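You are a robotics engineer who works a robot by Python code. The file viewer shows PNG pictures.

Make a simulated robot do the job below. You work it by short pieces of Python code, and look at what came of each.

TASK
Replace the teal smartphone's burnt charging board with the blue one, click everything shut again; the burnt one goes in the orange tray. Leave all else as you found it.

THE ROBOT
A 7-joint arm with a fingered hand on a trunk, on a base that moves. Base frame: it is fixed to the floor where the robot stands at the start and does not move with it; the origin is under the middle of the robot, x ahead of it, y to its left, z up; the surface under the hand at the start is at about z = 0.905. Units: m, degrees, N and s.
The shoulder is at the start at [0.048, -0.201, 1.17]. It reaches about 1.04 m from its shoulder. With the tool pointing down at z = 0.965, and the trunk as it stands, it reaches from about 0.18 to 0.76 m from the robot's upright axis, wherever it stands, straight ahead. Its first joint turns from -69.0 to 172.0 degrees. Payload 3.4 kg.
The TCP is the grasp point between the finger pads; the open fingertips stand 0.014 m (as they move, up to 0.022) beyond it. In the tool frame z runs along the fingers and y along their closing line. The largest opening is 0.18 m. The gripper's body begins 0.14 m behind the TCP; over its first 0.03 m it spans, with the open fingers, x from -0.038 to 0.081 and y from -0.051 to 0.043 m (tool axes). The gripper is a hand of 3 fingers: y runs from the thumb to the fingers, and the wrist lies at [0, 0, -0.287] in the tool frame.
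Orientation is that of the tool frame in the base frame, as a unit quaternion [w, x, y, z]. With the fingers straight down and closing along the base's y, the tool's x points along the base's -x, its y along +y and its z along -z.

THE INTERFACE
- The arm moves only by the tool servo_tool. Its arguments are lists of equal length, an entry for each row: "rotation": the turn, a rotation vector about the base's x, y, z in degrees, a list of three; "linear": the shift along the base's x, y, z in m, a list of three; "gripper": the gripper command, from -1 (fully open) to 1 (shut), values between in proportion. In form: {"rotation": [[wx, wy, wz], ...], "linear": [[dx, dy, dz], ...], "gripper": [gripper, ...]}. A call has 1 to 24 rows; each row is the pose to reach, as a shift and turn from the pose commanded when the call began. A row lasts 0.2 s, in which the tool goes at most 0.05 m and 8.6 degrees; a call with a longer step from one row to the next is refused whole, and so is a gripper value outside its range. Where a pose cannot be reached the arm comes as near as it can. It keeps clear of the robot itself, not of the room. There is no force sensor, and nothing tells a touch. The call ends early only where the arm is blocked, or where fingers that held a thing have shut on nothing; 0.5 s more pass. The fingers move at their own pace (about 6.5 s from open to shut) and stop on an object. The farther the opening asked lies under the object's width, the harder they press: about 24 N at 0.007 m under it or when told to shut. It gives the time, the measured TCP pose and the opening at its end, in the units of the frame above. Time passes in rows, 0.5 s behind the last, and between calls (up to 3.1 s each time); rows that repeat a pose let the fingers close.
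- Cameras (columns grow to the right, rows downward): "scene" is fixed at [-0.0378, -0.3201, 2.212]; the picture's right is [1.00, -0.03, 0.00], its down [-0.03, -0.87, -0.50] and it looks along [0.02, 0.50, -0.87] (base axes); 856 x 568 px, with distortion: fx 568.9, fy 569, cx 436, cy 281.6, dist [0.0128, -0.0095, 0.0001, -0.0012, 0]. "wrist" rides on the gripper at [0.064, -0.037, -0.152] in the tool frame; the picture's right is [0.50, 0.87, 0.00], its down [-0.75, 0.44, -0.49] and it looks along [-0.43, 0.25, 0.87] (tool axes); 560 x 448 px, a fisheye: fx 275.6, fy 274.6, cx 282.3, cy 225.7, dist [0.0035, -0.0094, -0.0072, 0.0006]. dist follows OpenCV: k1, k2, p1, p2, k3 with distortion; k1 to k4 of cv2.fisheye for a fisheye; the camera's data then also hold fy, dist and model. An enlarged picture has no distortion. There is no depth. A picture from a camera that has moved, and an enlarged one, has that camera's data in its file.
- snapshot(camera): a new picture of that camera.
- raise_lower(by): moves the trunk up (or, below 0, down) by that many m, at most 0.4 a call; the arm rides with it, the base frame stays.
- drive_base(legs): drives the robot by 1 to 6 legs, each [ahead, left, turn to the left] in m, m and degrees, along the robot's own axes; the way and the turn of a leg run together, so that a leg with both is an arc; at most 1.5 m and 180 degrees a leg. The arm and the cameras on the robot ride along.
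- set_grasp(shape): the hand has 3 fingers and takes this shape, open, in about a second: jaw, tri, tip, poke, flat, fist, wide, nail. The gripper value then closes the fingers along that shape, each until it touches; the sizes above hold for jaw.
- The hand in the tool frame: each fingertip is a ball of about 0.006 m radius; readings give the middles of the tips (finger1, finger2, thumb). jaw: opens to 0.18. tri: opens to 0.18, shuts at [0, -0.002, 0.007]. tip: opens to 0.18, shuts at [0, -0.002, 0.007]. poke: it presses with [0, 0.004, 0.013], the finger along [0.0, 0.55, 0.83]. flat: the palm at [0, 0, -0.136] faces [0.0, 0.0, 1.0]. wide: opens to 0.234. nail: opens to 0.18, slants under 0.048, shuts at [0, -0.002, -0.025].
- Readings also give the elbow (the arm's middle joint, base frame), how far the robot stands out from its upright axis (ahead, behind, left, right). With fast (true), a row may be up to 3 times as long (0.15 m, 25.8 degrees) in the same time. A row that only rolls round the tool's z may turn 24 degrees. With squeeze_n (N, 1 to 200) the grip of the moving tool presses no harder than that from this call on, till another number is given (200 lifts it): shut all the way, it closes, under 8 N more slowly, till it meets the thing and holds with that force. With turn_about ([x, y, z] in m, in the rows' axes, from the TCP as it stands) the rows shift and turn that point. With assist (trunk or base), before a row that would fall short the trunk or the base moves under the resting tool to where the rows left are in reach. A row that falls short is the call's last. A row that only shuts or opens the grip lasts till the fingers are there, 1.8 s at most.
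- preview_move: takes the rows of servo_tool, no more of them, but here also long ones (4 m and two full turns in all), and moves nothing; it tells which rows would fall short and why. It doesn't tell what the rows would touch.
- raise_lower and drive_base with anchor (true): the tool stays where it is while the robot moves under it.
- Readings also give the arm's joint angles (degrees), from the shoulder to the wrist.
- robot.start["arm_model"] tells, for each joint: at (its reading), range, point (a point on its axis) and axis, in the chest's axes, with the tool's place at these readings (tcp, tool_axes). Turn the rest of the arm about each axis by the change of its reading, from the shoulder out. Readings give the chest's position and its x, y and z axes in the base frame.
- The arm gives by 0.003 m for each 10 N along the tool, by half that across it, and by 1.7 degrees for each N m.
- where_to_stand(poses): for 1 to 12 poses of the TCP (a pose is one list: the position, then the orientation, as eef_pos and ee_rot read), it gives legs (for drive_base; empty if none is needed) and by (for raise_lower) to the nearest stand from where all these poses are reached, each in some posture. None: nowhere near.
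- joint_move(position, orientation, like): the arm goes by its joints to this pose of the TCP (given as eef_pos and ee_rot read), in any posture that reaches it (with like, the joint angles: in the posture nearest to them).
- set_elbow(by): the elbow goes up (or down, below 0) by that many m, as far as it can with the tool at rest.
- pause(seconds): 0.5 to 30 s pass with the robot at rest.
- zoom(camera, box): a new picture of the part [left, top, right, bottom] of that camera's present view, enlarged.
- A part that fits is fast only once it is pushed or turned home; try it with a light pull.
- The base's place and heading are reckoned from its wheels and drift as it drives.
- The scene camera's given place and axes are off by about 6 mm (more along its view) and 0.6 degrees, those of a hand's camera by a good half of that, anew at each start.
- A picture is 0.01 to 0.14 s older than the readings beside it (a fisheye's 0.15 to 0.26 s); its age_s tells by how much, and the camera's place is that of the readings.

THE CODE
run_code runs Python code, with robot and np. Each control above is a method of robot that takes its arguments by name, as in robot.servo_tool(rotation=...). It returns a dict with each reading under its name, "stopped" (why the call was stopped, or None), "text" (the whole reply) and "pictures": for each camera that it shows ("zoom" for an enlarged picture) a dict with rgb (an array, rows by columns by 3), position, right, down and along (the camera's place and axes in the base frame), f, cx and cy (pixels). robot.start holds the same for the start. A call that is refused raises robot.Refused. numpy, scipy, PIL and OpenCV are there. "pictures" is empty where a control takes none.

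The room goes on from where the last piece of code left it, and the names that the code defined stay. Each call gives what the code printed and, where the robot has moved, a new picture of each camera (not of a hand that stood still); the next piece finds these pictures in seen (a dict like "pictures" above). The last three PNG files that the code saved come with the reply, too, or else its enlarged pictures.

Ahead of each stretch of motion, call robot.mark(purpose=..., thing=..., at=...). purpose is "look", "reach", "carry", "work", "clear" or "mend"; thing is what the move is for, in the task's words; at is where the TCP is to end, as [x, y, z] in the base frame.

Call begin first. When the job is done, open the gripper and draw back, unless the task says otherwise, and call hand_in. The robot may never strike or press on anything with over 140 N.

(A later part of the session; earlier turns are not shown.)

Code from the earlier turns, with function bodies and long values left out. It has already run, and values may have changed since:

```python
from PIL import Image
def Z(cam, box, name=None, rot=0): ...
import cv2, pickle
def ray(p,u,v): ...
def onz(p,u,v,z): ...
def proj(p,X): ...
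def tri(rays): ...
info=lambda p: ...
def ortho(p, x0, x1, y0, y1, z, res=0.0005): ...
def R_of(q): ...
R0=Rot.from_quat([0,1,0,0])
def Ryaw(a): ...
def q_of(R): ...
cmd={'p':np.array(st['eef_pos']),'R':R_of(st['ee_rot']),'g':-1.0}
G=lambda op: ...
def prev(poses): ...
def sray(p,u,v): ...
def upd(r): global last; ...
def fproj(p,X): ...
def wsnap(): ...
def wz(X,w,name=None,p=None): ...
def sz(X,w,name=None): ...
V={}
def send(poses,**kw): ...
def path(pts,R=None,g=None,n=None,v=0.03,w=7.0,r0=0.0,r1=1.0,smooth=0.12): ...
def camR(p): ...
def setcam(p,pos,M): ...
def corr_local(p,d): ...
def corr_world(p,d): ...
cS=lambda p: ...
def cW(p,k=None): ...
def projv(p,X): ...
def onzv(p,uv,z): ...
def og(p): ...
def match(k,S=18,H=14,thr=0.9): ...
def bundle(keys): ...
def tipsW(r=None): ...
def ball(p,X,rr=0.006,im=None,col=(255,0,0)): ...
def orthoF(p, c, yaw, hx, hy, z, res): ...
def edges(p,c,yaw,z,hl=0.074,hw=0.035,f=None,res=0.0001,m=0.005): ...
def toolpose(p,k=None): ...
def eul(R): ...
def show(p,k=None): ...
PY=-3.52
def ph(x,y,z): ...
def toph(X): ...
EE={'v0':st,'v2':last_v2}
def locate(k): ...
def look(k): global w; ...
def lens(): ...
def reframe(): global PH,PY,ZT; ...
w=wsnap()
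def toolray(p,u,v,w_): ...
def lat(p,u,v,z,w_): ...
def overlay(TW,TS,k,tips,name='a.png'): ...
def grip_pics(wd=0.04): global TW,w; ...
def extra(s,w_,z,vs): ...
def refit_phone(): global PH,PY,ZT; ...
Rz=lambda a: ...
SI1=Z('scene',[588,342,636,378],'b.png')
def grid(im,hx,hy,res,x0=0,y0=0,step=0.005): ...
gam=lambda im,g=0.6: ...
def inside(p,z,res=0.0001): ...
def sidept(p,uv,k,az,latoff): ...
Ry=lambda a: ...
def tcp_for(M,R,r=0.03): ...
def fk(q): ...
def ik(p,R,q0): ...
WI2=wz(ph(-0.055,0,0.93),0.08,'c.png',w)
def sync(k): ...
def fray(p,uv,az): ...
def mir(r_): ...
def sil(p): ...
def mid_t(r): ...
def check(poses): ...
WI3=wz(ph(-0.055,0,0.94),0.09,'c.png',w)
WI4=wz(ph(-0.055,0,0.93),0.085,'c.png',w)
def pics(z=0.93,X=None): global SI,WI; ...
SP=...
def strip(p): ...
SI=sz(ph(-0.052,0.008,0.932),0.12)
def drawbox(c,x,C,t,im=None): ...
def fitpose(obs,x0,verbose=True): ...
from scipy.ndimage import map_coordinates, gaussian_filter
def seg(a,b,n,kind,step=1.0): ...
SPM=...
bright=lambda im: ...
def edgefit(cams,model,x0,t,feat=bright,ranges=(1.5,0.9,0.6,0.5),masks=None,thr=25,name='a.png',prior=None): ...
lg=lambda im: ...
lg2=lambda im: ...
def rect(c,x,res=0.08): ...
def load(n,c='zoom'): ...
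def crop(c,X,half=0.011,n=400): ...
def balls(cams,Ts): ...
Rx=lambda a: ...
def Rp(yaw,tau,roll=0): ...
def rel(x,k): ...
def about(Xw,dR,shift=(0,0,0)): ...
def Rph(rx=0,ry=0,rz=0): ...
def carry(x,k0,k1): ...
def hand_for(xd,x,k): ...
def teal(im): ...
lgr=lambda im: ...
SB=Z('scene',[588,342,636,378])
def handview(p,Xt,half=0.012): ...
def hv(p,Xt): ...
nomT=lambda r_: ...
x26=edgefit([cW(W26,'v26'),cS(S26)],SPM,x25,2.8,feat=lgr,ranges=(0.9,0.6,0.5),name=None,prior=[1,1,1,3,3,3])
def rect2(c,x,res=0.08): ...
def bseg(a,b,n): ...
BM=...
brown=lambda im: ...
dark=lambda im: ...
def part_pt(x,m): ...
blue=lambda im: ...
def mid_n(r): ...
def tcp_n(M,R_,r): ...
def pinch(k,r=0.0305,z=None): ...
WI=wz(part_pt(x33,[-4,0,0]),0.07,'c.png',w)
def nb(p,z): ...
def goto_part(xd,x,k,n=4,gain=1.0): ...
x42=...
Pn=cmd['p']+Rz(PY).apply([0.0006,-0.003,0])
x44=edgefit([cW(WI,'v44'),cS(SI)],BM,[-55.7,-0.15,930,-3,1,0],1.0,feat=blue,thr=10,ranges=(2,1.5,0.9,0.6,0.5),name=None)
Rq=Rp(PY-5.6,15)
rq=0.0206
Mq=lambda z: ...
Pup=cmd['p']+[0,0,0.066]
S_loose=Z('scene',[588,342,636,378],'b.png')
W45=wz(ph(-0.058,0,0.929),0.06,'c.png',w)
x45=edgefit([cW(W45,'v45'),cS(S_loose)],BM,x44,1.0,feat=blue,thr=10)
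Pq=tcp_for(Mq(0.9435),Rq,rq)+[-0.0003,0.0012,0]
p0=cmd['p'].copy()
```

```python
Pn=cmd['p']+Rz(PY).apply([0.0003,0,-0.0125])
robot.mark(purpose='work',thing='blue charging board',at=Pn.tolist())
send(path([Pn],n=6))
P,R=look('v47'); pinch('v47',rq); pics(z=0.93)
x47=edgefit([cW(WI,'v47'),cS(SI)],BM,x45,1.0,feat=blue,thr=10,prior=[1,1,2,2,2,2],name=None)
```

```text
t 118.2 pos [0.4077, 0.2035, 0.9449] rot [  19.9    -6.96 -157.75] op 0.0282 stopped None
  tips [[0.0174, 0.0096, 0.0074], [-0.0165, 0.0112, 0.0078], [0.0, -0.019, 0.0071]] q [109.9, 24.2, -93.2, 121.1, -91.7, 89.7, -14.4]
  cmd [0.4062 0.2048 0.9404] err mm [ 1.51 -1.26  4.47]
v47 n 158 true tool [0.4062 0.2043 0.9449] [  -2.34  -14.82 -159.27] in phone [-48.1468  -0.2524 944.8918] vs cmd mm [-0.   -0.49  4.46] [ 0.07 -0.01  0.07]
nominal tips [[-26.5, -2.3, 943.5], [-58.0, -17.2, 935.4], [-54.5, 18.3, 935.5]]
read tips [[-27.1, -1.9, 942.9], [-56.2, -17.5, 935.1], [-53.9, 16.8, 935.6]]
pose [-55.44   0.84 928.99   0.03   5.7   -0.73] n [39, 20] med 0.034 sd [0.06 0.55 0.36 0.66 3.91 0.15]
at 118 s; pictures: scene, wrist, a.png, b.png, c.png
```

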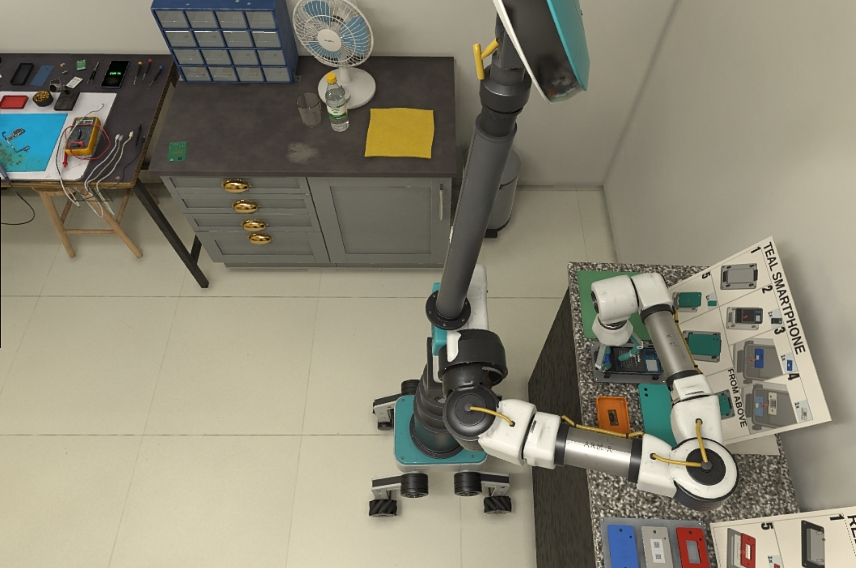

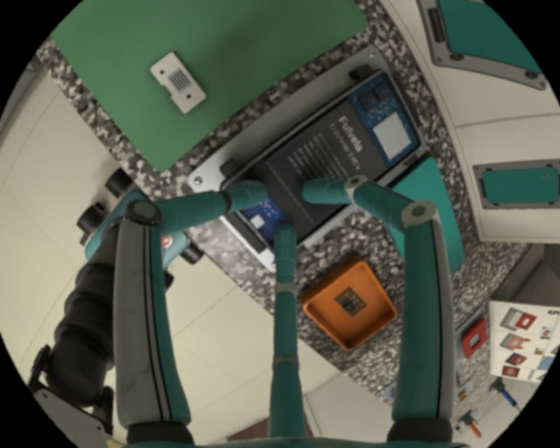

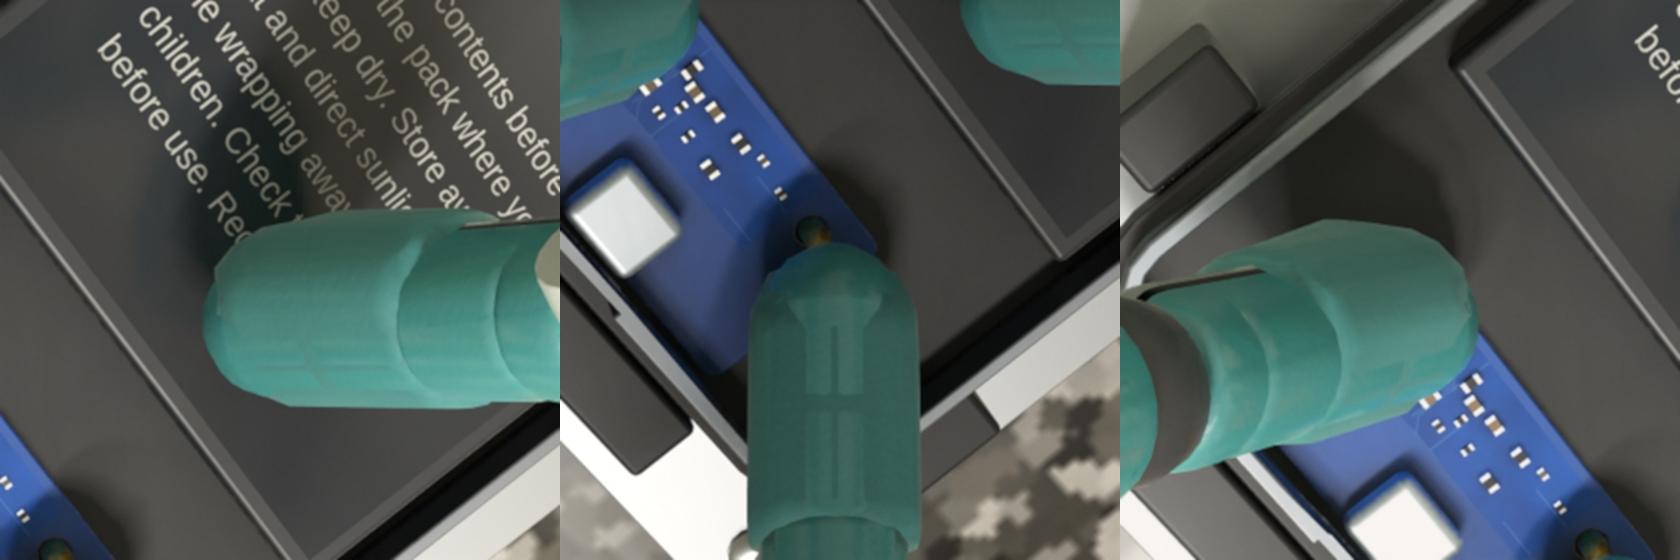

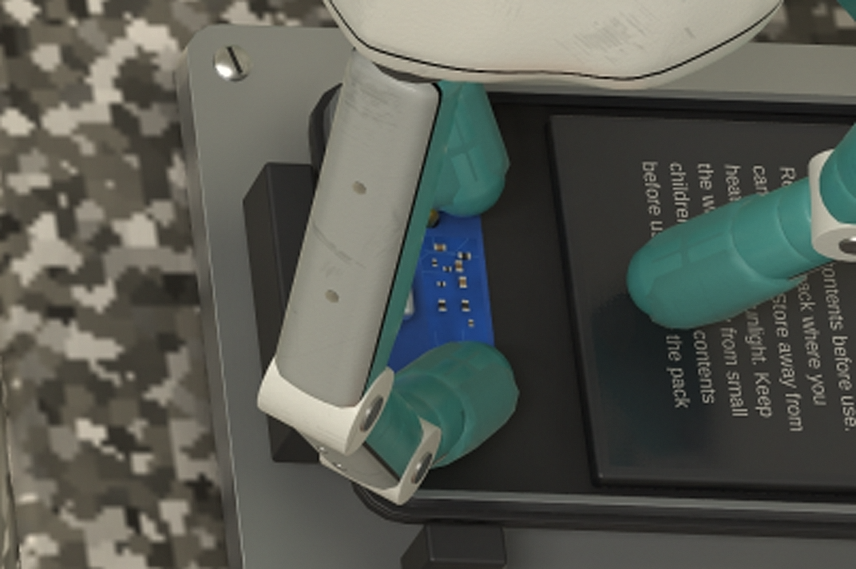

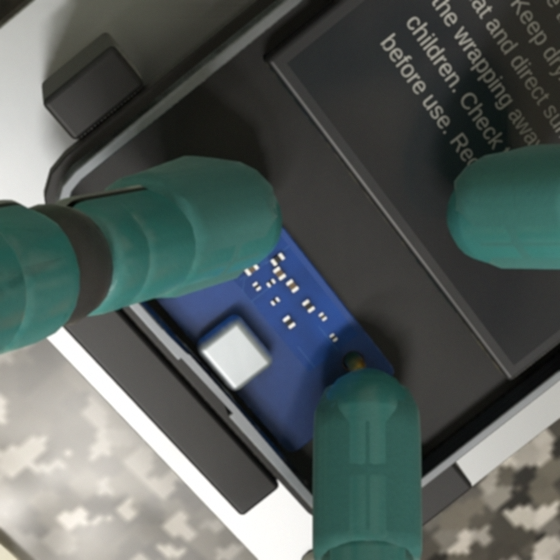

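```python
def stereo_z(cw,cs,cx,cy,hx,hy,z0,res=0.05,f=lambda a:a[...,0].astype(float),show=None):
    """height of a textured patch (phone frame mm) from wrist+scene"""
    z=z0
    for it in range(3):
        A=f(orthoF(cw,ph(cx/1000,cy/1000,0),PY,hx/1000,hy/1000,z/1000,res/1000)).astype(np.float32)
        B=f(orthoF(cs,ph(cx/1000,cy/1000,0),PY,(hx+1.5)/1000,(hy+1.5)/1000,z/1000,res/1000)).astype(np.float32)
        hp=lambda a:(gaussian_filter(a,2)-gaussian_filter(a,14)).astype(np.float32)
        r=cv2.matchTemplate(hp(B),hp(A),cv2.TM_CCOEFF_NORMED); i,j=np.unravel_index(r.argmax(),r.shape)
        q=lambda a,b,c:0.5*(a-c)/(a-2*b+c)
        di=i+q(*r[i-1:i+2,j])-(r.shape[0]-1)/2; dj=j+q(*r[i,j-1:j+2])-(r.shape[1]-1)/2
        d=np.array([-di,-dj])*res   # scene minus wrist
        X=np.array([cx,cy,z]); a=toph(cw['position'])*1000-X; b=toph(cs['position'])*1000-X
        e=a[:2]/a[2]-b[:2]/b[2]; dz=d@e/(e@e); z+=dz
    if show: Image.fromarray(np.clip(np.hstack([A,B[30:30+A.shape[0],30:30+A.shape[1]]]),0,255).astype(np.uint8)).save(show)
    return round(z,2),'resid',np.round(d-dz*e,2),'ncc',r.max().round(2)
print('now',stereo_z(cW(WI,'v47'),cS(SI),-54,1,3,7,928.7,show='a.png'))
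print('loose',stereo_z(cW(W45,'v45'),cS(S_loose),-53.3,0,2,7,928.7,show='b.png'))
```

```text
now (np.float64(929.07), 'resid', array([ 0.03, -0.01]), 'ncc', np.float32(0.92))
loose (np.float64(929.16), 'resid', array([ 0.04, -0.02]), 'ncc', np.float32(0.94))
at 118 s; pictures: a.png, b.png
```

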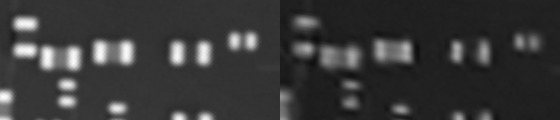

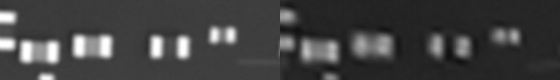

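```python
Image.fromarray(balls([cW(WI,'v47'),cS(SI)],[[-56.7,-17.3,935.3],[-54.1,17.3,935.5]])).save('a.png')
W47,S47=WI,SI
def orth(c,z,cx=-62,cy=0,hx=12,hy=24,res=0.05): return grid(gam(orthoF(c,ph(cx/1000,cy/1000,0),PY,hx/1000,hy/1000,z/1000,res/1000)),hx/1000,hy/1000,res/1000,cx/1000,cy/1000)
Image.fromarray(np.vstack([np.hstack([orth(cS(SI1),931.1),orth(cW(WI2,'v13'),931.1)]),np.hstack([orth(cW(WI3,'v14'),931.1),orth(cW(W45,'v45'),931.1)])])).save('b.png')
```

```text
at 118 s; pictures: a.png, b.png
```

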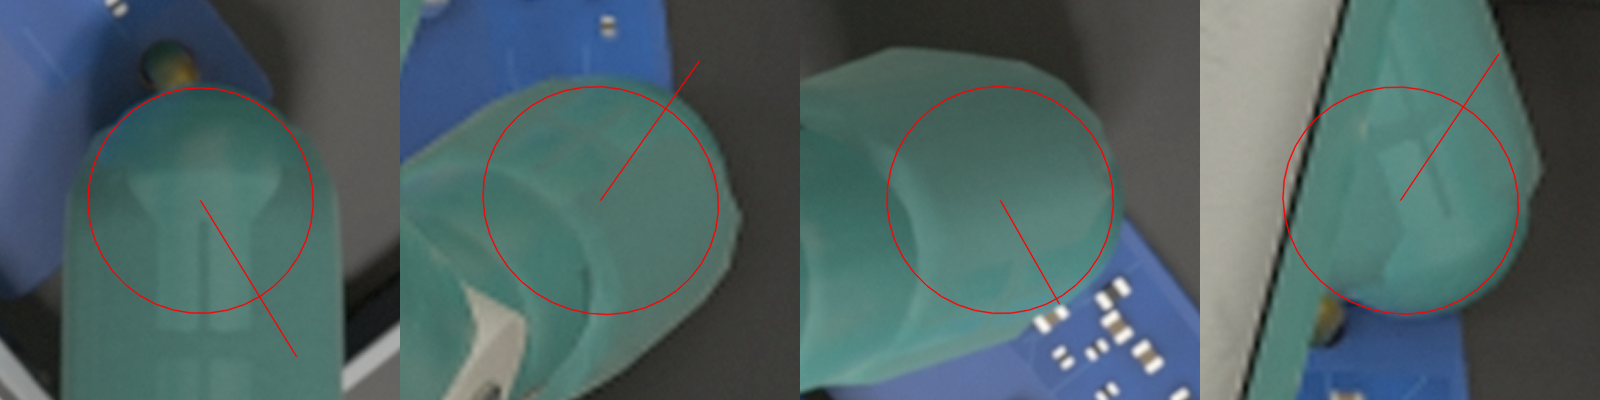

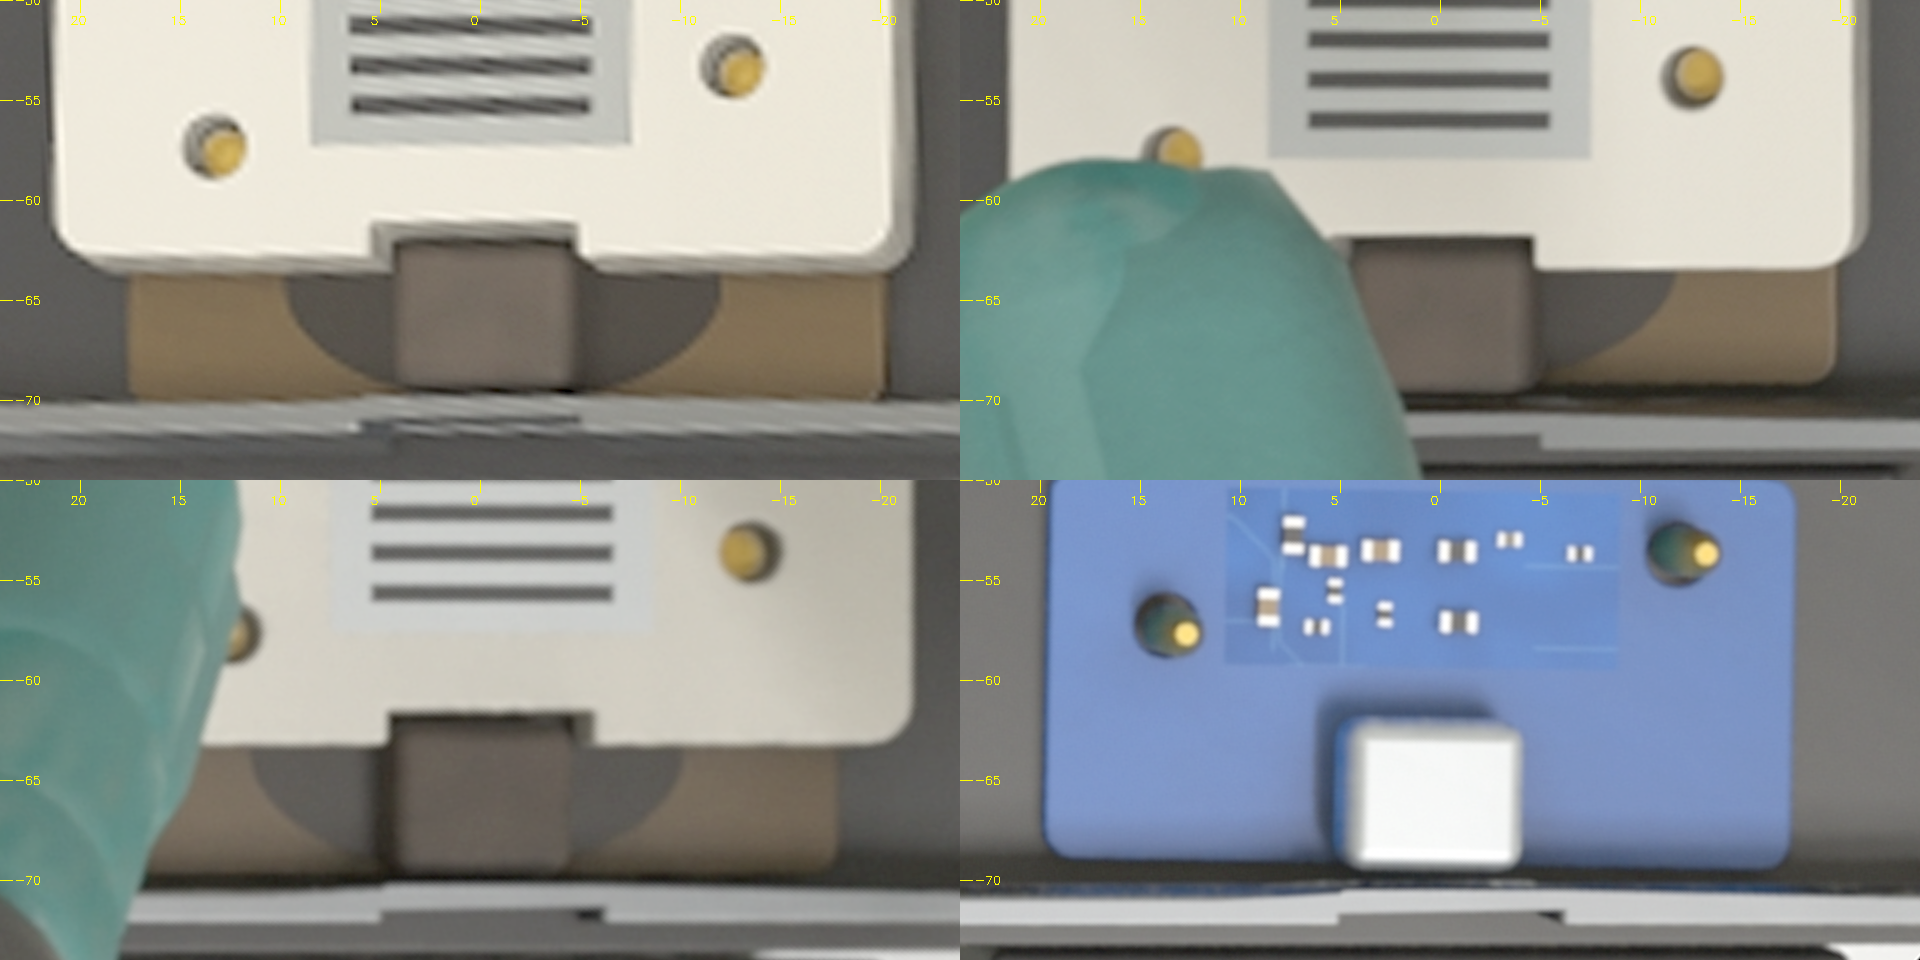

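```python
def yedge(c,x,y0,z,f,hw=1.6):
    ys=np.arange(y0-hw,y0+hw,0.02); pr=0
    F=gaussian_filter(f(c['rgb'].astype(float)),1.0)
    for dx in np.linspace(-0.6,0.6,7):
        uv=projv(c,np.array([ph((x+dx)/1000,y/1000,z/1000) for y in ys])); pr=pr+map_coordinates(F,[uv[:,1],uv[:,0]],order=1)
    g=abs(np.gradient(gaussian_filter(pr,5))); return ys[g.argmax()]
rb=lambda a:a[...,0]-a[...,2]
for nm,c in (('S1',cS(SI1)),('W2',cW(WI2,'v13')),('W3',cW(WI3,'v14')),('W4',cW(WI4,'v15')),('SB',cS(SB))):
    d=toph(c['position'])*1000-[-65,0,928.4]
    print(nm,'slope',(d[1]/d[2]).round(3),[round(yedge(c,-65.3,y,928.4,rb),2) for y in (18.7,10.2,-10.5,-19)])
for nm,c in (('W45',cW(W45,'v45')),('Sl',cS(S_loose)),('W47',cW(W47,'v47'))):
    d=toph(c['position'])*1000-[-65,0,928.4]
    print(nm,'slope',(d[1]/d[2]).round(3),[round(yedge(c,x,y,928.4,rb),2) for x,y in ((-51.5,18.7),(-58,-19),(-65.3,-19))])
```

```text
S1 slope -0.428 [np.float64(18.8), np.float64(10.36), np.float64(-10.34), np.float64(-19.16)]
W2 slope -0.404 [np.float64(17.42), np.float64(8.86), np.float64(-10.44), np.float64(-19.06)]
W3 slope 0.334 [np.float64(17.28), np.float64(10.22), np.float64(-10.72), np.float64(-19.02)]
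W4 slope 0.388 [np.float64(20.1), np.float64(10.14), np.float64(-10.7), np.float64(-19.04)]
SB slope -0.428 [np.float64(18.58), np.float64(9.92), np.float64(-10.54), np.float64(-19.32)]
W45 slope 0.31 [np.float64(19.0), np.float64(-18.76), np.float64(-18.64)]
Sl slope -0.428 [np.float64(18.72), np.float64(-18.94), np.float64(-18.84)]
W47 slope 0.387 [np.float64(18.72), np.float64(-17.86), np.float64(-18.4)]
at 118 s; pictures: none, as the robot has not moved
```

```python
Pn,Rn=about(ph(-0.0557,0,0.93),Rph(0,0,-3.0),(-0.0008,-0.0003,-0.004))
send(path([Pn],Rn,n=3))
P,R=look('v48'); pinch('v48',rq); pics(z=0.93)
print('now',stereo_z(cW(WI,'v48'),cS(SI),-54,1,3,7,928.7))
Z('scene',[665,235,835,455],'a.png',rot=90);
```

```text
t 119.4 pos [0.4049, 0.2035, 0.9447] rot [  20.02   -7.22 -160.64] op 0.0282 stopped None
  tips [[0.0174, 0.0096, 0.0074], [-0.0164, 0.0113, 0.0068], [0.0, -0.019, 0.0071]] q [109.8, 23.8, -93.2, 120.7, -91.6, 90.1, -11.4]
  cmd [0.4054 0.2041 0.9364] err mm [-0.45 -0.62  8.27]
v48 n 147 true tool [0.4052 0.2043 0.9444] [  -2.71  -14.72 -162.32] in phone [-49.1024  -0.3073 944.416 ] vs cmd mm [-0.12  0.16  7.99] [ 0.48 -0.06  0.11]
nominal tips [[-27.6, -3.5, 943.0], [-59.8, -16.7, 934.9], [-54.5, 18.6, 935.1]]
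read tips [[-28.2, -3.0, 942.4], [-58.2, -17.1, 935.5], [-53.9, 17.1, 935.2]]
now (np.float64(929.02), 'resid', array([ 0.08, -0.04]), 'ncc', np.float32(0.92))
at 119 s; pictures: scene, wrist, b.png, c.png, a.png
```

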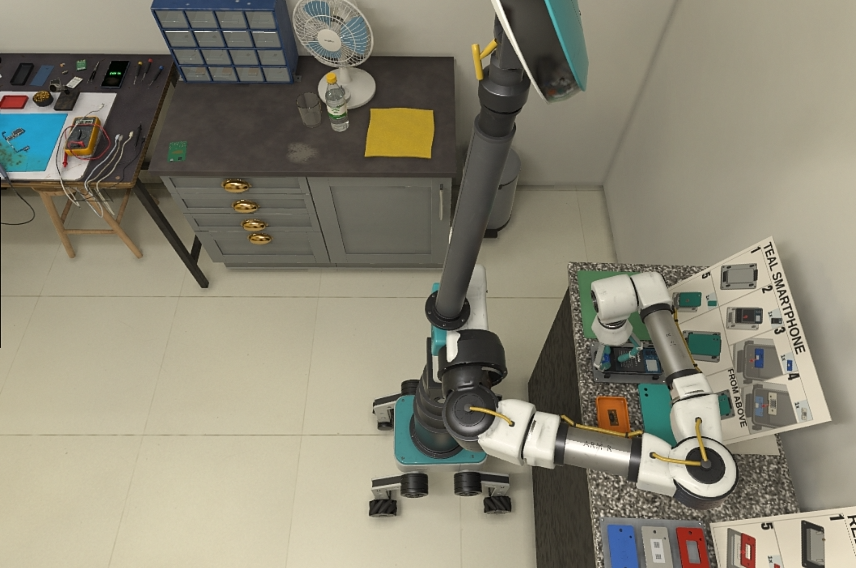

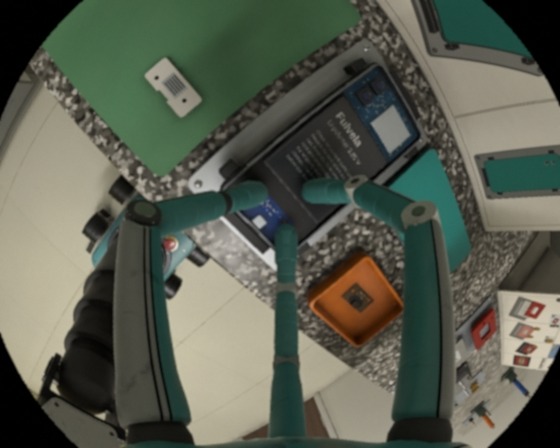

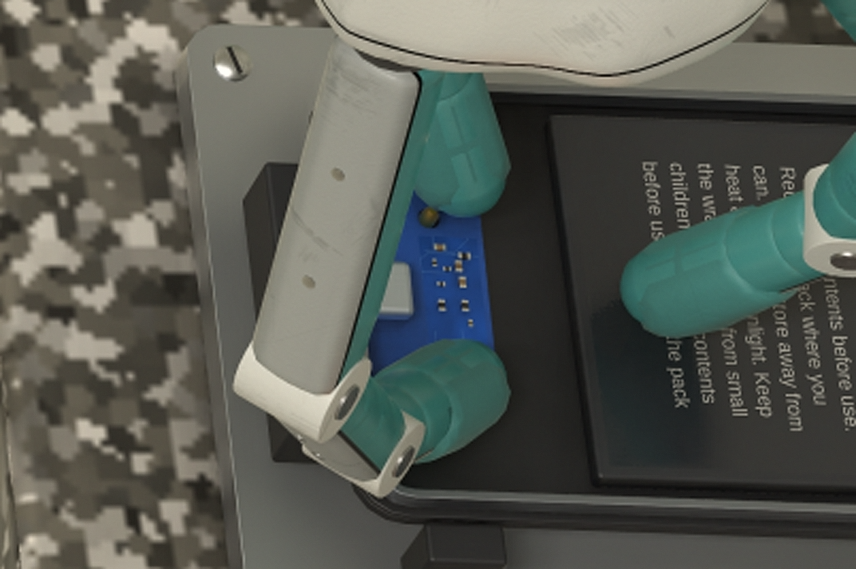

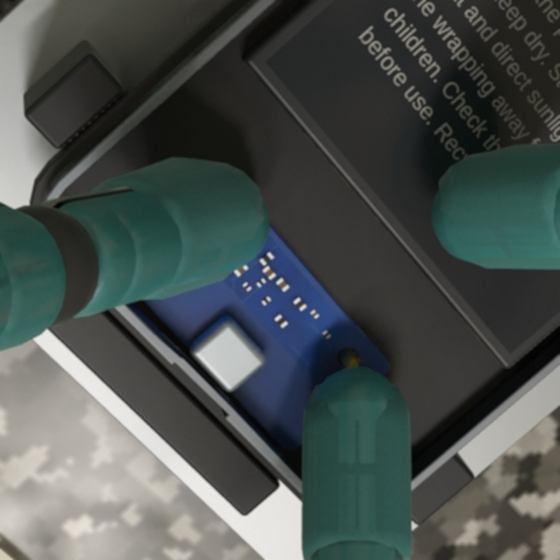

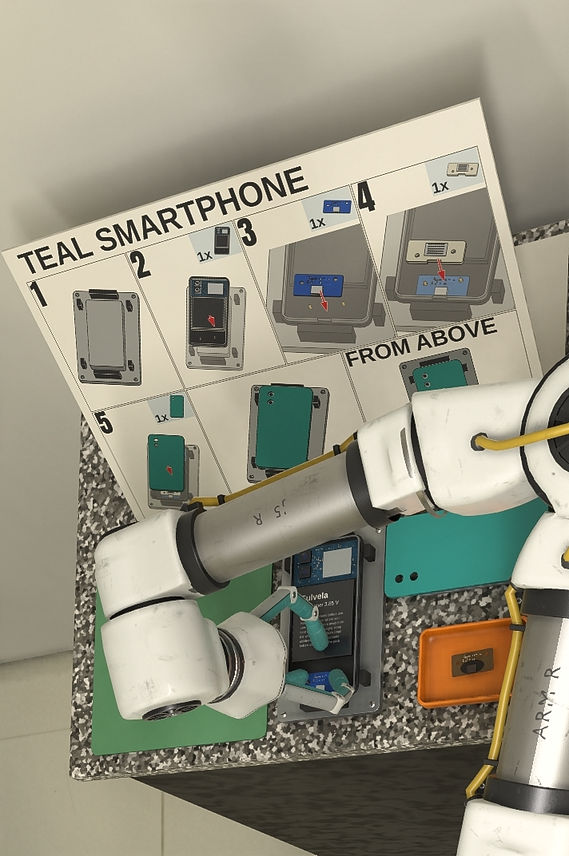

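```python
import re
for n in sorted([k for k in globals() if re.fullmatch(r'x\d\d',k)]):
    k='v'+n[1:]
    if k in V and int(n[1:])<34:
        P_,R_=toolpose(V[k][0],k); E=(Rz(-PY)*R_*R0.inv()*Rz(-210)).as_euler('ZXY',degrees=True)
        print(n,np.round(globals()[n],1),'op',EE[k]['opening'],EE[k]['shape'],'yaw,roll,-tau',np.round(E,1),'tcp',np.round(toph(P_)*1000,1)); rel(globals()[n],k)
print([k for k in V])
```

```text
x16 [-55.7  -0.2 932.5   0.5   1.4   0.4] op 0.0338 jaw yaw,roll,-tau [  0.1   0.  -23.8] tcp [-44.9   1.1 949.1]
tips in part frame [[20.9, 1.2, 17.7], [2.1, -23.3, 5.6], [2.3, 21.8, 5.7]]
x17 [-54.8  -1.4 944.   -1.2   0.3   3.1] op 0.0329 jaw yaw,roll,-tau [  0.3  -0.  -23.9] tcp [-44.3   0.2 959.7]
tips in part frame [[27.6, -0.9, 17.0], [3.0, -21.6, 5.2], [3.1, 21.8, 5.5]]
x19 [-54.9  11.4 934.2   0.2  20.3  -3.5] op 0.0578 jaw yaw,roll,-tau [ -3.4   0.8 -10. ] tcp [-45.2  11.3 953. ]
tips in part frame [[36.8, 0.7, 33.5], [-8.1, -30.9, 6.2], [-9.5, 31.2, 5.8]]
x20 [-53.9  10.4 934.1   2.9  10.9  -2.6] op 0.0392 jaw yaw,roll,-tau [-3.5  0.8 -9.9] tcp [-45.9  11.3 946.9]
tips in part frame [[19.7, 1.5, 14.8], [-3.0, -23.8, 5.0], [-4.4, 24.1, 2.7]]
x21 [-50.8  10.5 933.2   1.   13.7   5.9] op 0.0339 jaw yaw,roll,-tau [-3.6  3.7 -9.7] tcp [-46.4   9.4 946.3]
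tips in part frame [[4.5, -1.4, 16.1], [-3.3, -22.9, 4.4], [-3.8, 20.1, 5.1]]
x22 [-56.2   2.6 937.9   2.2  15.4   1.6] op 0.0372 jaw yaw,roll,-tau [-3.6  4.1 -9.7] tcp [-49.4   0.9 952. ]
tips in part frame [[19.6, -1.7, 18.3], [-3.7, -23.9, 5.2], [-4.1, 20.9, 4.9]]
x23 [-54.9  -0.8 937.2   2.3  13.    1.4] op 0.0373 jaw yaw,roll,-tau [-3.6  4.  -9.7] tcp [-48.1  -2.4 951.2]
tips in part frame [[20.4, -1.6, 17.4], [-3.4, -23.8, 5.4], [-3.8, 21.0, 5.1]]
x24 [-50.1 106.7 912.4   0.2   3.5   0.4] op 0.0373 jaw yaw,roll,-tau [ -3.6   3.1 -21.9] tcp [-46.5 105.5 928. ]
tips in part frame [[19.6, -1.6, 18.7], [-3.7, -23.7, 5.5], [-4.1, 21.1, 5.4]]
x25 [-50.5 106.9 912.   -0.1   1.7  -1.9] op 0.049 jaw yaw,roll,-tau [ -3.6   0.4 -21.9] tcp [-46.7 106.5 927.8]
tips in part frame [[34.9, -0.7, 21.9], [-8.0, -25.3, 2.7], [-7.4, 25.6, 3.7]]
x26 [-50.4 107.  910.8   0.2   0.1  -1.8] op 0.041 jaw yaw,roll,-tau [ -0.9  -0.1 -23.8] tcp [-53.5   0.4 952.2]
tips in part frame [[27.8, -105.2, 45.4], [-9.3, -130.5, 29.9], [-9.5, -83.1, 30.2]]
x28 [-56.2   0.5 932.2   1.9   2.9   1.8] op 0.0297 jaw yaw,roll,-tau [ -0.5  -0.2 -24.1] tcp [-55.   -0.3 945.3]
tips in part frame [[6.8, -0.4, 14.0], [-5.1, -20.5, 3.8], [-5.3, 17.3, 2.0]]
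x29 [-54.4   0.6 941.2  -3.2  -2.9   6. ] op 0.0288 jaw yaw,roll,-tau [ -0.4  -0.4 -24.2] tcp [-54.8  -0.6 954.6]
tips in part frame [[15.3, -3.6, 12.7], [-5.7, -19.9, 4.6], [-5.1, 17.7, 3.8]]
x30 [ -46.  -139.5  911.4   -0.3   -0.3    5.5] op 0.0289 jaw yaw,roll,-tau [ -0.3   1.8 -22.5] tcp [ -46.3 -140.1  926.5]
tips in part frame [[13.0, -1.7, 15.5], [-5.2, -19.1, 6.0], [-5.6, 18.7, 5.3]]
x31 [ -48.7 -138.6  910.    -0.5    0.1    4.7] op 0.0436 jaw yaw,roll,-tau [ -0.3   1.8 -22.6] tcp [ -45.7 -140.5  927.8]
tips in part frame [[30.9, -4.2, 22.3], [-8.4, -24.1, 5.7], [-5.5, 24.5, 6.9]]
x32 [  16.3 -302.2  906.1    0.    -0.3   33. ] op 0.0435 jaw yaw,roll,-tau [ 30.6   0.3 -24. ] tcp [  16.4 -299.9  932. ]
tips in part frame [[29.7, 1.5, 30.8], [-8.6, -22.0, 13.6], [-7.5, 26.2, 13.7]]
x33 [  21.5 -301.7  906.1    0.1   -0.3   40.2] op 0.0176 jaw yaw,roll,-tau [ 32.3   0.  -24.3] tcp [  17.7 -302.8  923.6]
tips in part frame [[12.7, -0.7, 17.7], [-9.6, -11.6, 8.3], [-6.2, 15.0, 8.5]]
['v1', 'v2', 'v0', 'v3', 'v4', 'v5', 'v6', 'v7', 'v8', 'v9', 'v10', 'v11', 'v12', 'v13', 'v14', 'v15', 'v16', 'v17', 'v18', 'v19', 'v20', 'v21', 'v22', 'v23', 'v24', 'v25', 'v26', 'v27', 'v28', 'v29', 'v30', 'v31', 'v32', 'v33', 'v34', 'v35', 'v36', 'v37', 'v38', 'v39', 'v40', 'v41', 'v42', 'v43', 'v44', 'v45', 'v46', 'v47', 'v48']
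at 119 s; pictures: none, as the robot has not moved
```

```python
xs=x26*[1,1,1,0,0,1]
Rs=Rp(PY+xs[5]-1.0,24)
Ps=tcp_for(part_pt(xs,[2.5,0,6.8]),Rs,0.0257)+[-0.0002,0.001,0]
robot.mark(purpose='reach',thing='speaker plate',at=Ps.tolist())
p0=cmd['p'].copy()
rows=path([p0+[0,0,0.026],[Ps[0],Ps[1]-0.015,p0[2]+0.026],Ps+[0,0,0.014],Ps],Rs,n=14,r0=0.25,r1=0.8,smooth=0.06)
rows=[(p,R_,G(0.052) if i>=3 else g) for i,(p,R_,g) in enumerate(rows)]
for p,R_,g in rows:
    r=0.0324; print(np.round(toph(p+R_.apply([[0.866*r,0.5*r,0.007],[-0.866*r,0.5*r,0.007],[0,-r,0.007]]))*1000).tolist())
check([(Ps,Rs)])
```

```text
[[-16.0, -5.0, 940.0], [-67.0, -26.0, 928.0], [-58.0, 29.0, 928.0]]
[[-16.0, -5.0, 947.0], [-67.0, -26.0, 934.0], [-58.0, 29.0, 934.0]]
[[-16.0, -5.0, 956.0], [-67.0, -26.0, 944.0], [-58.0, 30.0, 944.0]]
[[-16.0, 1.0, 964.0], [-66.0, -20.0, 951.0], [-58.0, 35.0, 951.0]]
[[-14.0, 15.0, 965.0], [-64.0, -7.0, 951.0], [-56.0, 49.0, 951.0]]
[[-12.0, 32.0, 966.0], [-61.0, 9.0, 951.0], [-55.0, 65.0, 951.0]]
[[-10.0, 49.0, 966.0], [-59.0, 26.0, 950.0], [-53.0, 81.0, 951.0]]
[[-8.0, 66.0, 967.0], [-56.0, 42.0, 950.0], [-51.0, 98.0, 950.0]]
[[-7.0, 82.0, 968.0], [-54.0, 58.0, 950.0], [-50.0, 114.0, 950.0]]
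[[-6.0, 95.0, 963.0], [-53.0, 69.0, 944.0], [-49.0, 126.0, 944.0]]
[[-7.0, 102.0, 953.0], [-52.0, 77.0, 934.0], [-50.0, 133.0, 934.0]]
[[-7.0, 106.0, 945.0], [-53.0, 80.0, 925.0], [-50.0, 136.0, 925.0]]
[[-7.0, 106.0, 938.0], [-53.0, 80.0, 919.0], [-50.0, 136.0, 919.0]]
[[-7.0, 106.0, 936.0], [-53.0, 80.0, 916.0], [-50.0, 136.0, 916.0]]
every row is in reach
fingertips at the last pose, as now bent (base frame): [[0.444, 0.307, 0.931], [0.416, 0.292, 0.919], [0.418, 0.326, 0.919]]
[0.421 0.311 0.929] [ 110.    5.  -96.  111. -100.   90.   -8.] [ 0.42  -0.006  1.267] [0.305 0.324 1.192]
at 119 s; pictures: scene, wrist
```

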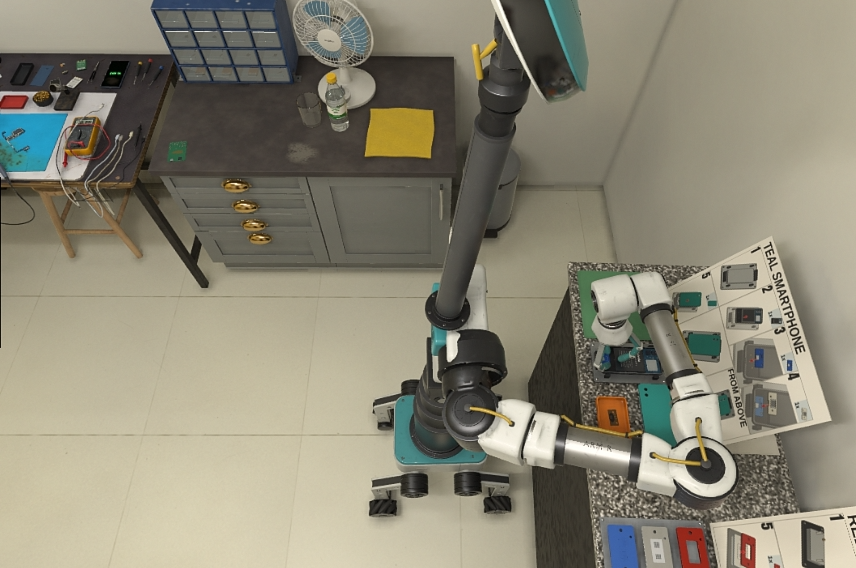

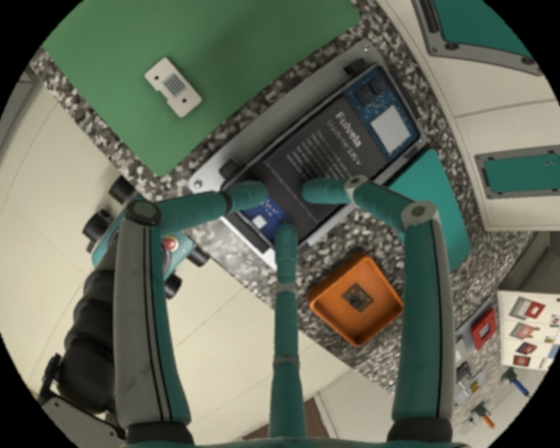

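```python
Ps=Ps+[0,0,0.001]
rows=path([p0+[0,0,0.026],[Ps[0],Ps[1]-0.015,p0[2]+0.026],Ps+[0,0,0.014],Ps],Rs,n=14,r0=0.25,r1=0.8,smooth=0.06)
rows=[(p,R_,G(0.052) if i>=3 else g) for i,(p,R_,g) in enumerate(rows)]
send(rows)
P,R=look('v49'); pinch('v49',0.0324); pics(X=part_pt(xs,[2,0,0]))
x49=edgefit([cW(WI,'v49'),cS(SI)],SPM,xs,2.8,feat=lgr,name=None); rel(x49,'v49')
S49=Z('scene',[588,342,636,378],'a.png'); W49=wz(ph(-0.058,0,0.929),0.06,None,w)
```

```text
t 122.5 pos [0.4227, 0.3104, 0.9289] rot [  31.54  -10.57 -153.23] op 0.0515 stopped None
  tips [[0.0276, 0.0159, 0.0077], [-0.0278, 0.0158, 0.0079], [-0.0001, -0.0326, 0.0069]] q [110.6, 5.0, -95.9, 111.6, -99.7, 89.6, -7.0]
  cmd [0.4214 0.3113 0.9302] err mm [ 1.25 -0.89 -1.32]
v49 n 167 true tool [0.4218 0.3103 0.9317] [  -2.86  -23.76 -156.96] in phone [-38.8725 106.473  931.7327] vs cmd mm [ 0.37 -1.03  1.51] [-0.1   0.09 -0.17]
nominal tips [[-6.5, 104.8, 938.5], [-52.3, 79.1, 918.8], [-49.4, 135.1, 918.7]]
read tips [[-6.7, 104.8, 937.6], [-51.9, 79.5, 918.0], [-49.6, 135.2, 918.8]]
pose [-50.49 106.83 911.97   0.12   1.78  -1.83] n [111, 109] med 0.05 sd [0.02 0.03 0.05 0.21 0.39 0.07]
tips in part frame [[43.0, -0.5, 27.0], [-0.7, -27.3, 6.0], [-0.2, 28.4, 6.7]]
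at 123 s; pictures: scene, wrist, b.png, c.png, a.png
```

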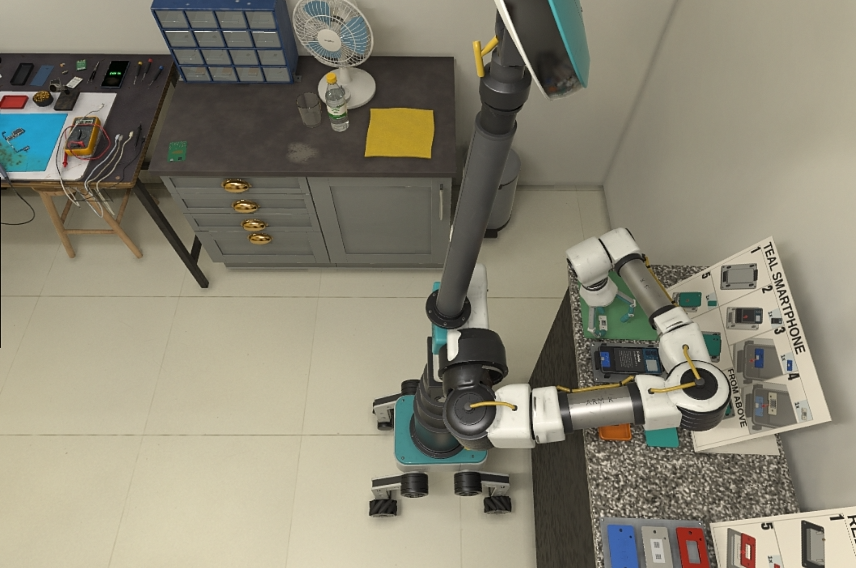

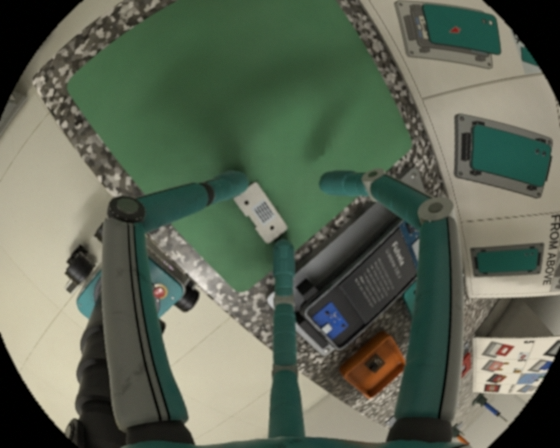

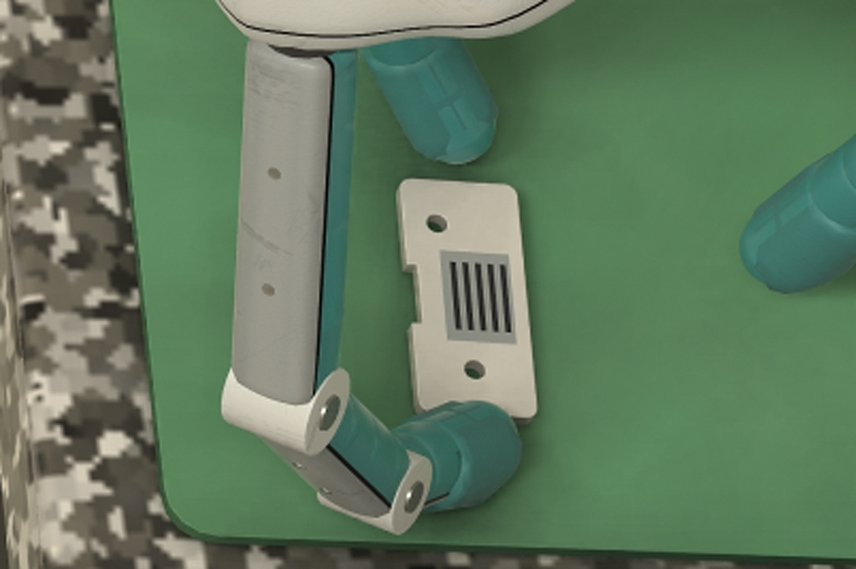

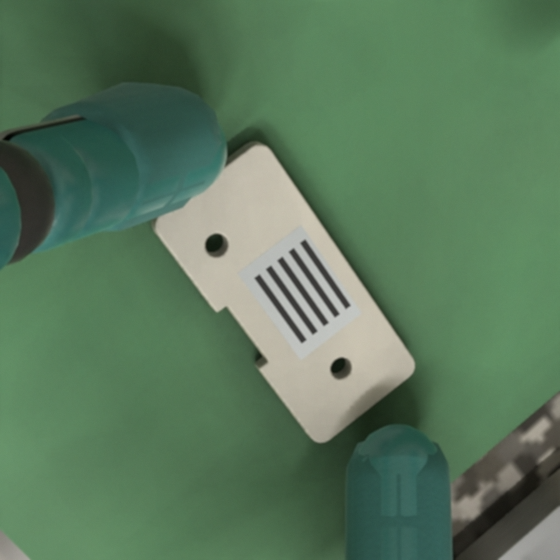

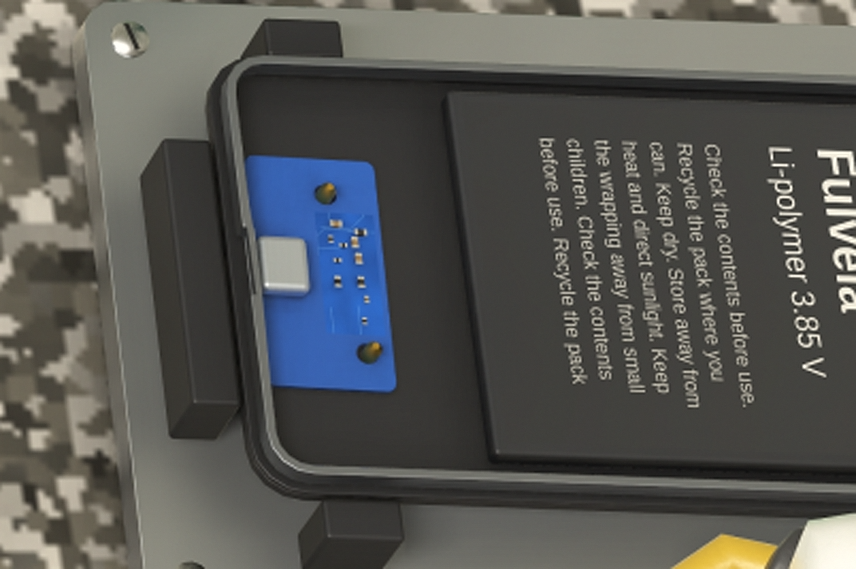

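```python
print([round(yedge(cS(S49),-65.3,y,928.4,rb),2) for y in (18.7,-19)])
p0=cmd['p'].copy(); d=Rz(PY).apply([0.0,-0.0002,0])
rows=[(p0+d+[0,0,-0.0015],Rs,G(0.052)),(p0+d+[0,0,-0.003],Rs,G(0.052)),(p0+d+[0,0,-0.004],Rs,G(0.052)),(p0+d+[0,0,-0.004],Rs,G(0.022))]
send(rows,squeeze_n=12)
P,R=look('v50'); pics(X=part_pt(xs,[2,0,0]))
x50=edgefit([cW(WI,'v50'),cS(SI)],SPM,x49+[1.5,0,0.5,0,0,3],2.8,feat=lgr,ranges=(2.5,1.5,0.9,0.6,0.5),name=None); rel(x50,'v50')
```

```text
[np.float64(19.12), np.float64(-18.88)]
t 124.2 pos [0.4219, 0.3092, 0.9274] rot [  31.55  -10.25 -153.25] op 0.0302 stopped None
  tips [[-0.0007, -0.0015, 0.0005], [-0.0086, 0.0187, 0.0059], [-0.0001, -0.0245, 0.0063]] q [110.3, 5.1, -96.2, 111.8, -100.1, 89.3, -6.8]
  cmd [0.4214 0.3111 0.9262] err mm [ 0.46 -1.89  1.18]
v50 n 167 true tool [0.4212 0.3101 0.9269] [  -2.68  -23.73 -156.94] in phone [-39.4338 106.3259 926.9269] vs cmd mm [-0.19 -0.95  0.7 ] [ 0.08  0.12 -0.15]
pose [-47.53 107.25 909.08  14.53 -28.49  -2.58] n [16, 16] med 0.2 sd [0.1  0.24 0.44 2.95 1.31 0.91]
tips in part frame [[14.3, 3.3, 11.0], [17.0, -18.9, 10.9], [3.0, 21.7, 1.1]]
at 124 s; pictures: scene, wrist, a.png, b.png, c.png
```

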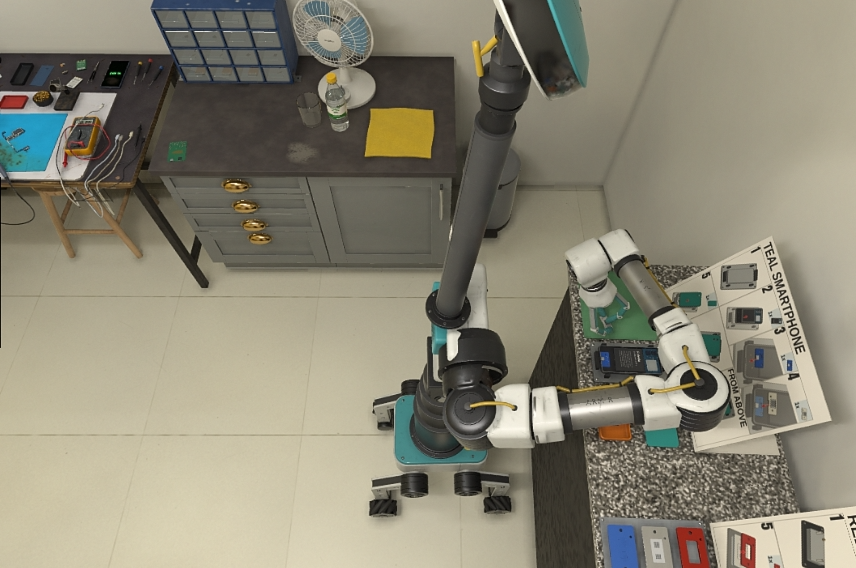

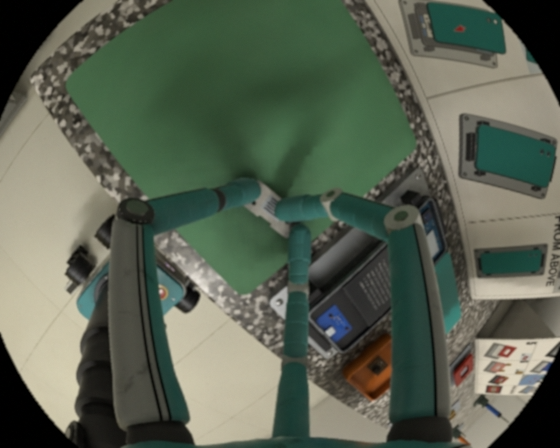

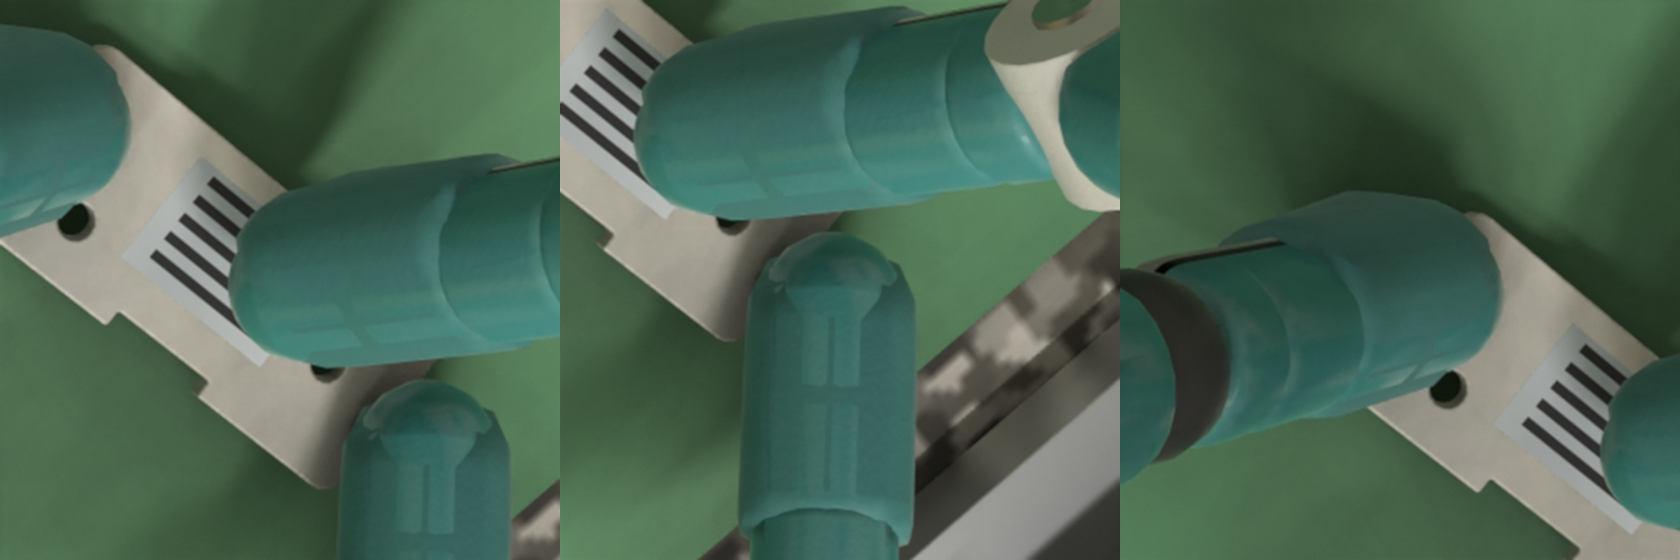

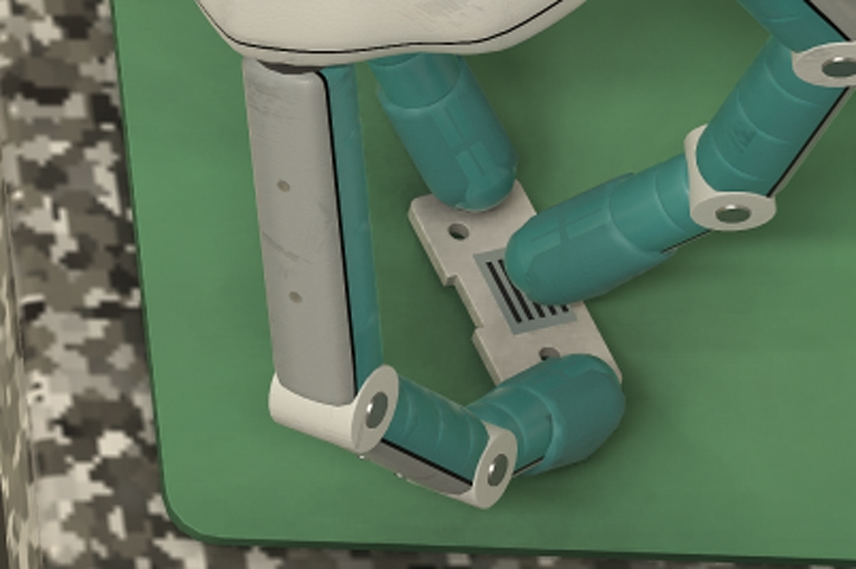

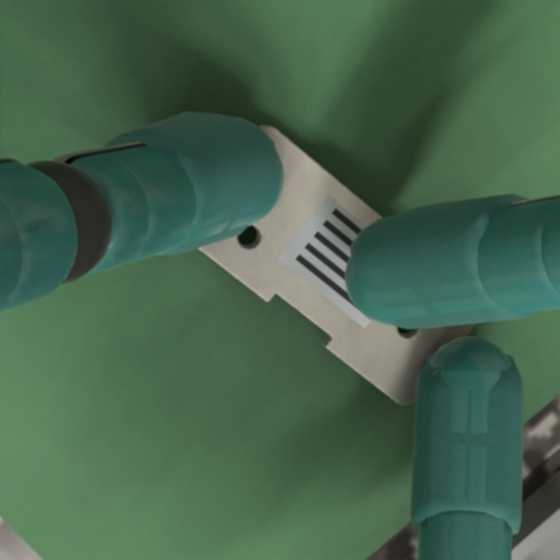

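```python
cw,cs=cW(WI,'v50'),cS(SI)
x=fitpose([(cw,SP['A'],(249,237)),(cs,SP['A'],(459,231)),(cs,SP['B'],(549,355)),(cw,SP['g4'],(280,257)),(cs,SP['g4'],(472,255)),(cw,SP['g1'],(331,197)),(cw,SP['g3'],(367,327)),(cs,SP['g3'],(515,333))],x49+[6,0,1,0,0,15])
x50=edgefit([cw,cs],SPM,x,2.8,feat=lgr); rel(x50,'v50')
```

```text
pose [-43.8  106.23 915.18  -8.43  -9.82  16.64] rms 0.277 sd [0.04 0.04 0.09 0.49 2.   0.38] 
 res [ 0.36 -0.04 -0.1  -0.09 -0.12 -0.33  0.06  0.14 -0.2  -0.03 -0.   -0.27  0.55 -0.26 -0.58  0.33]
pose [-44.52 106.79 916.39 -13.18   1.41  13.21] n [62, 49] med 0.039 sd [0.02 0.05 0.05 0.26 0.3  0.12]
tips in part frame [[3.9, -2.6, 9.3], [3.0, -23.2, 0.7], [2.4, 20.6, 4.7]]
at 124 s; pictures: a.png
```

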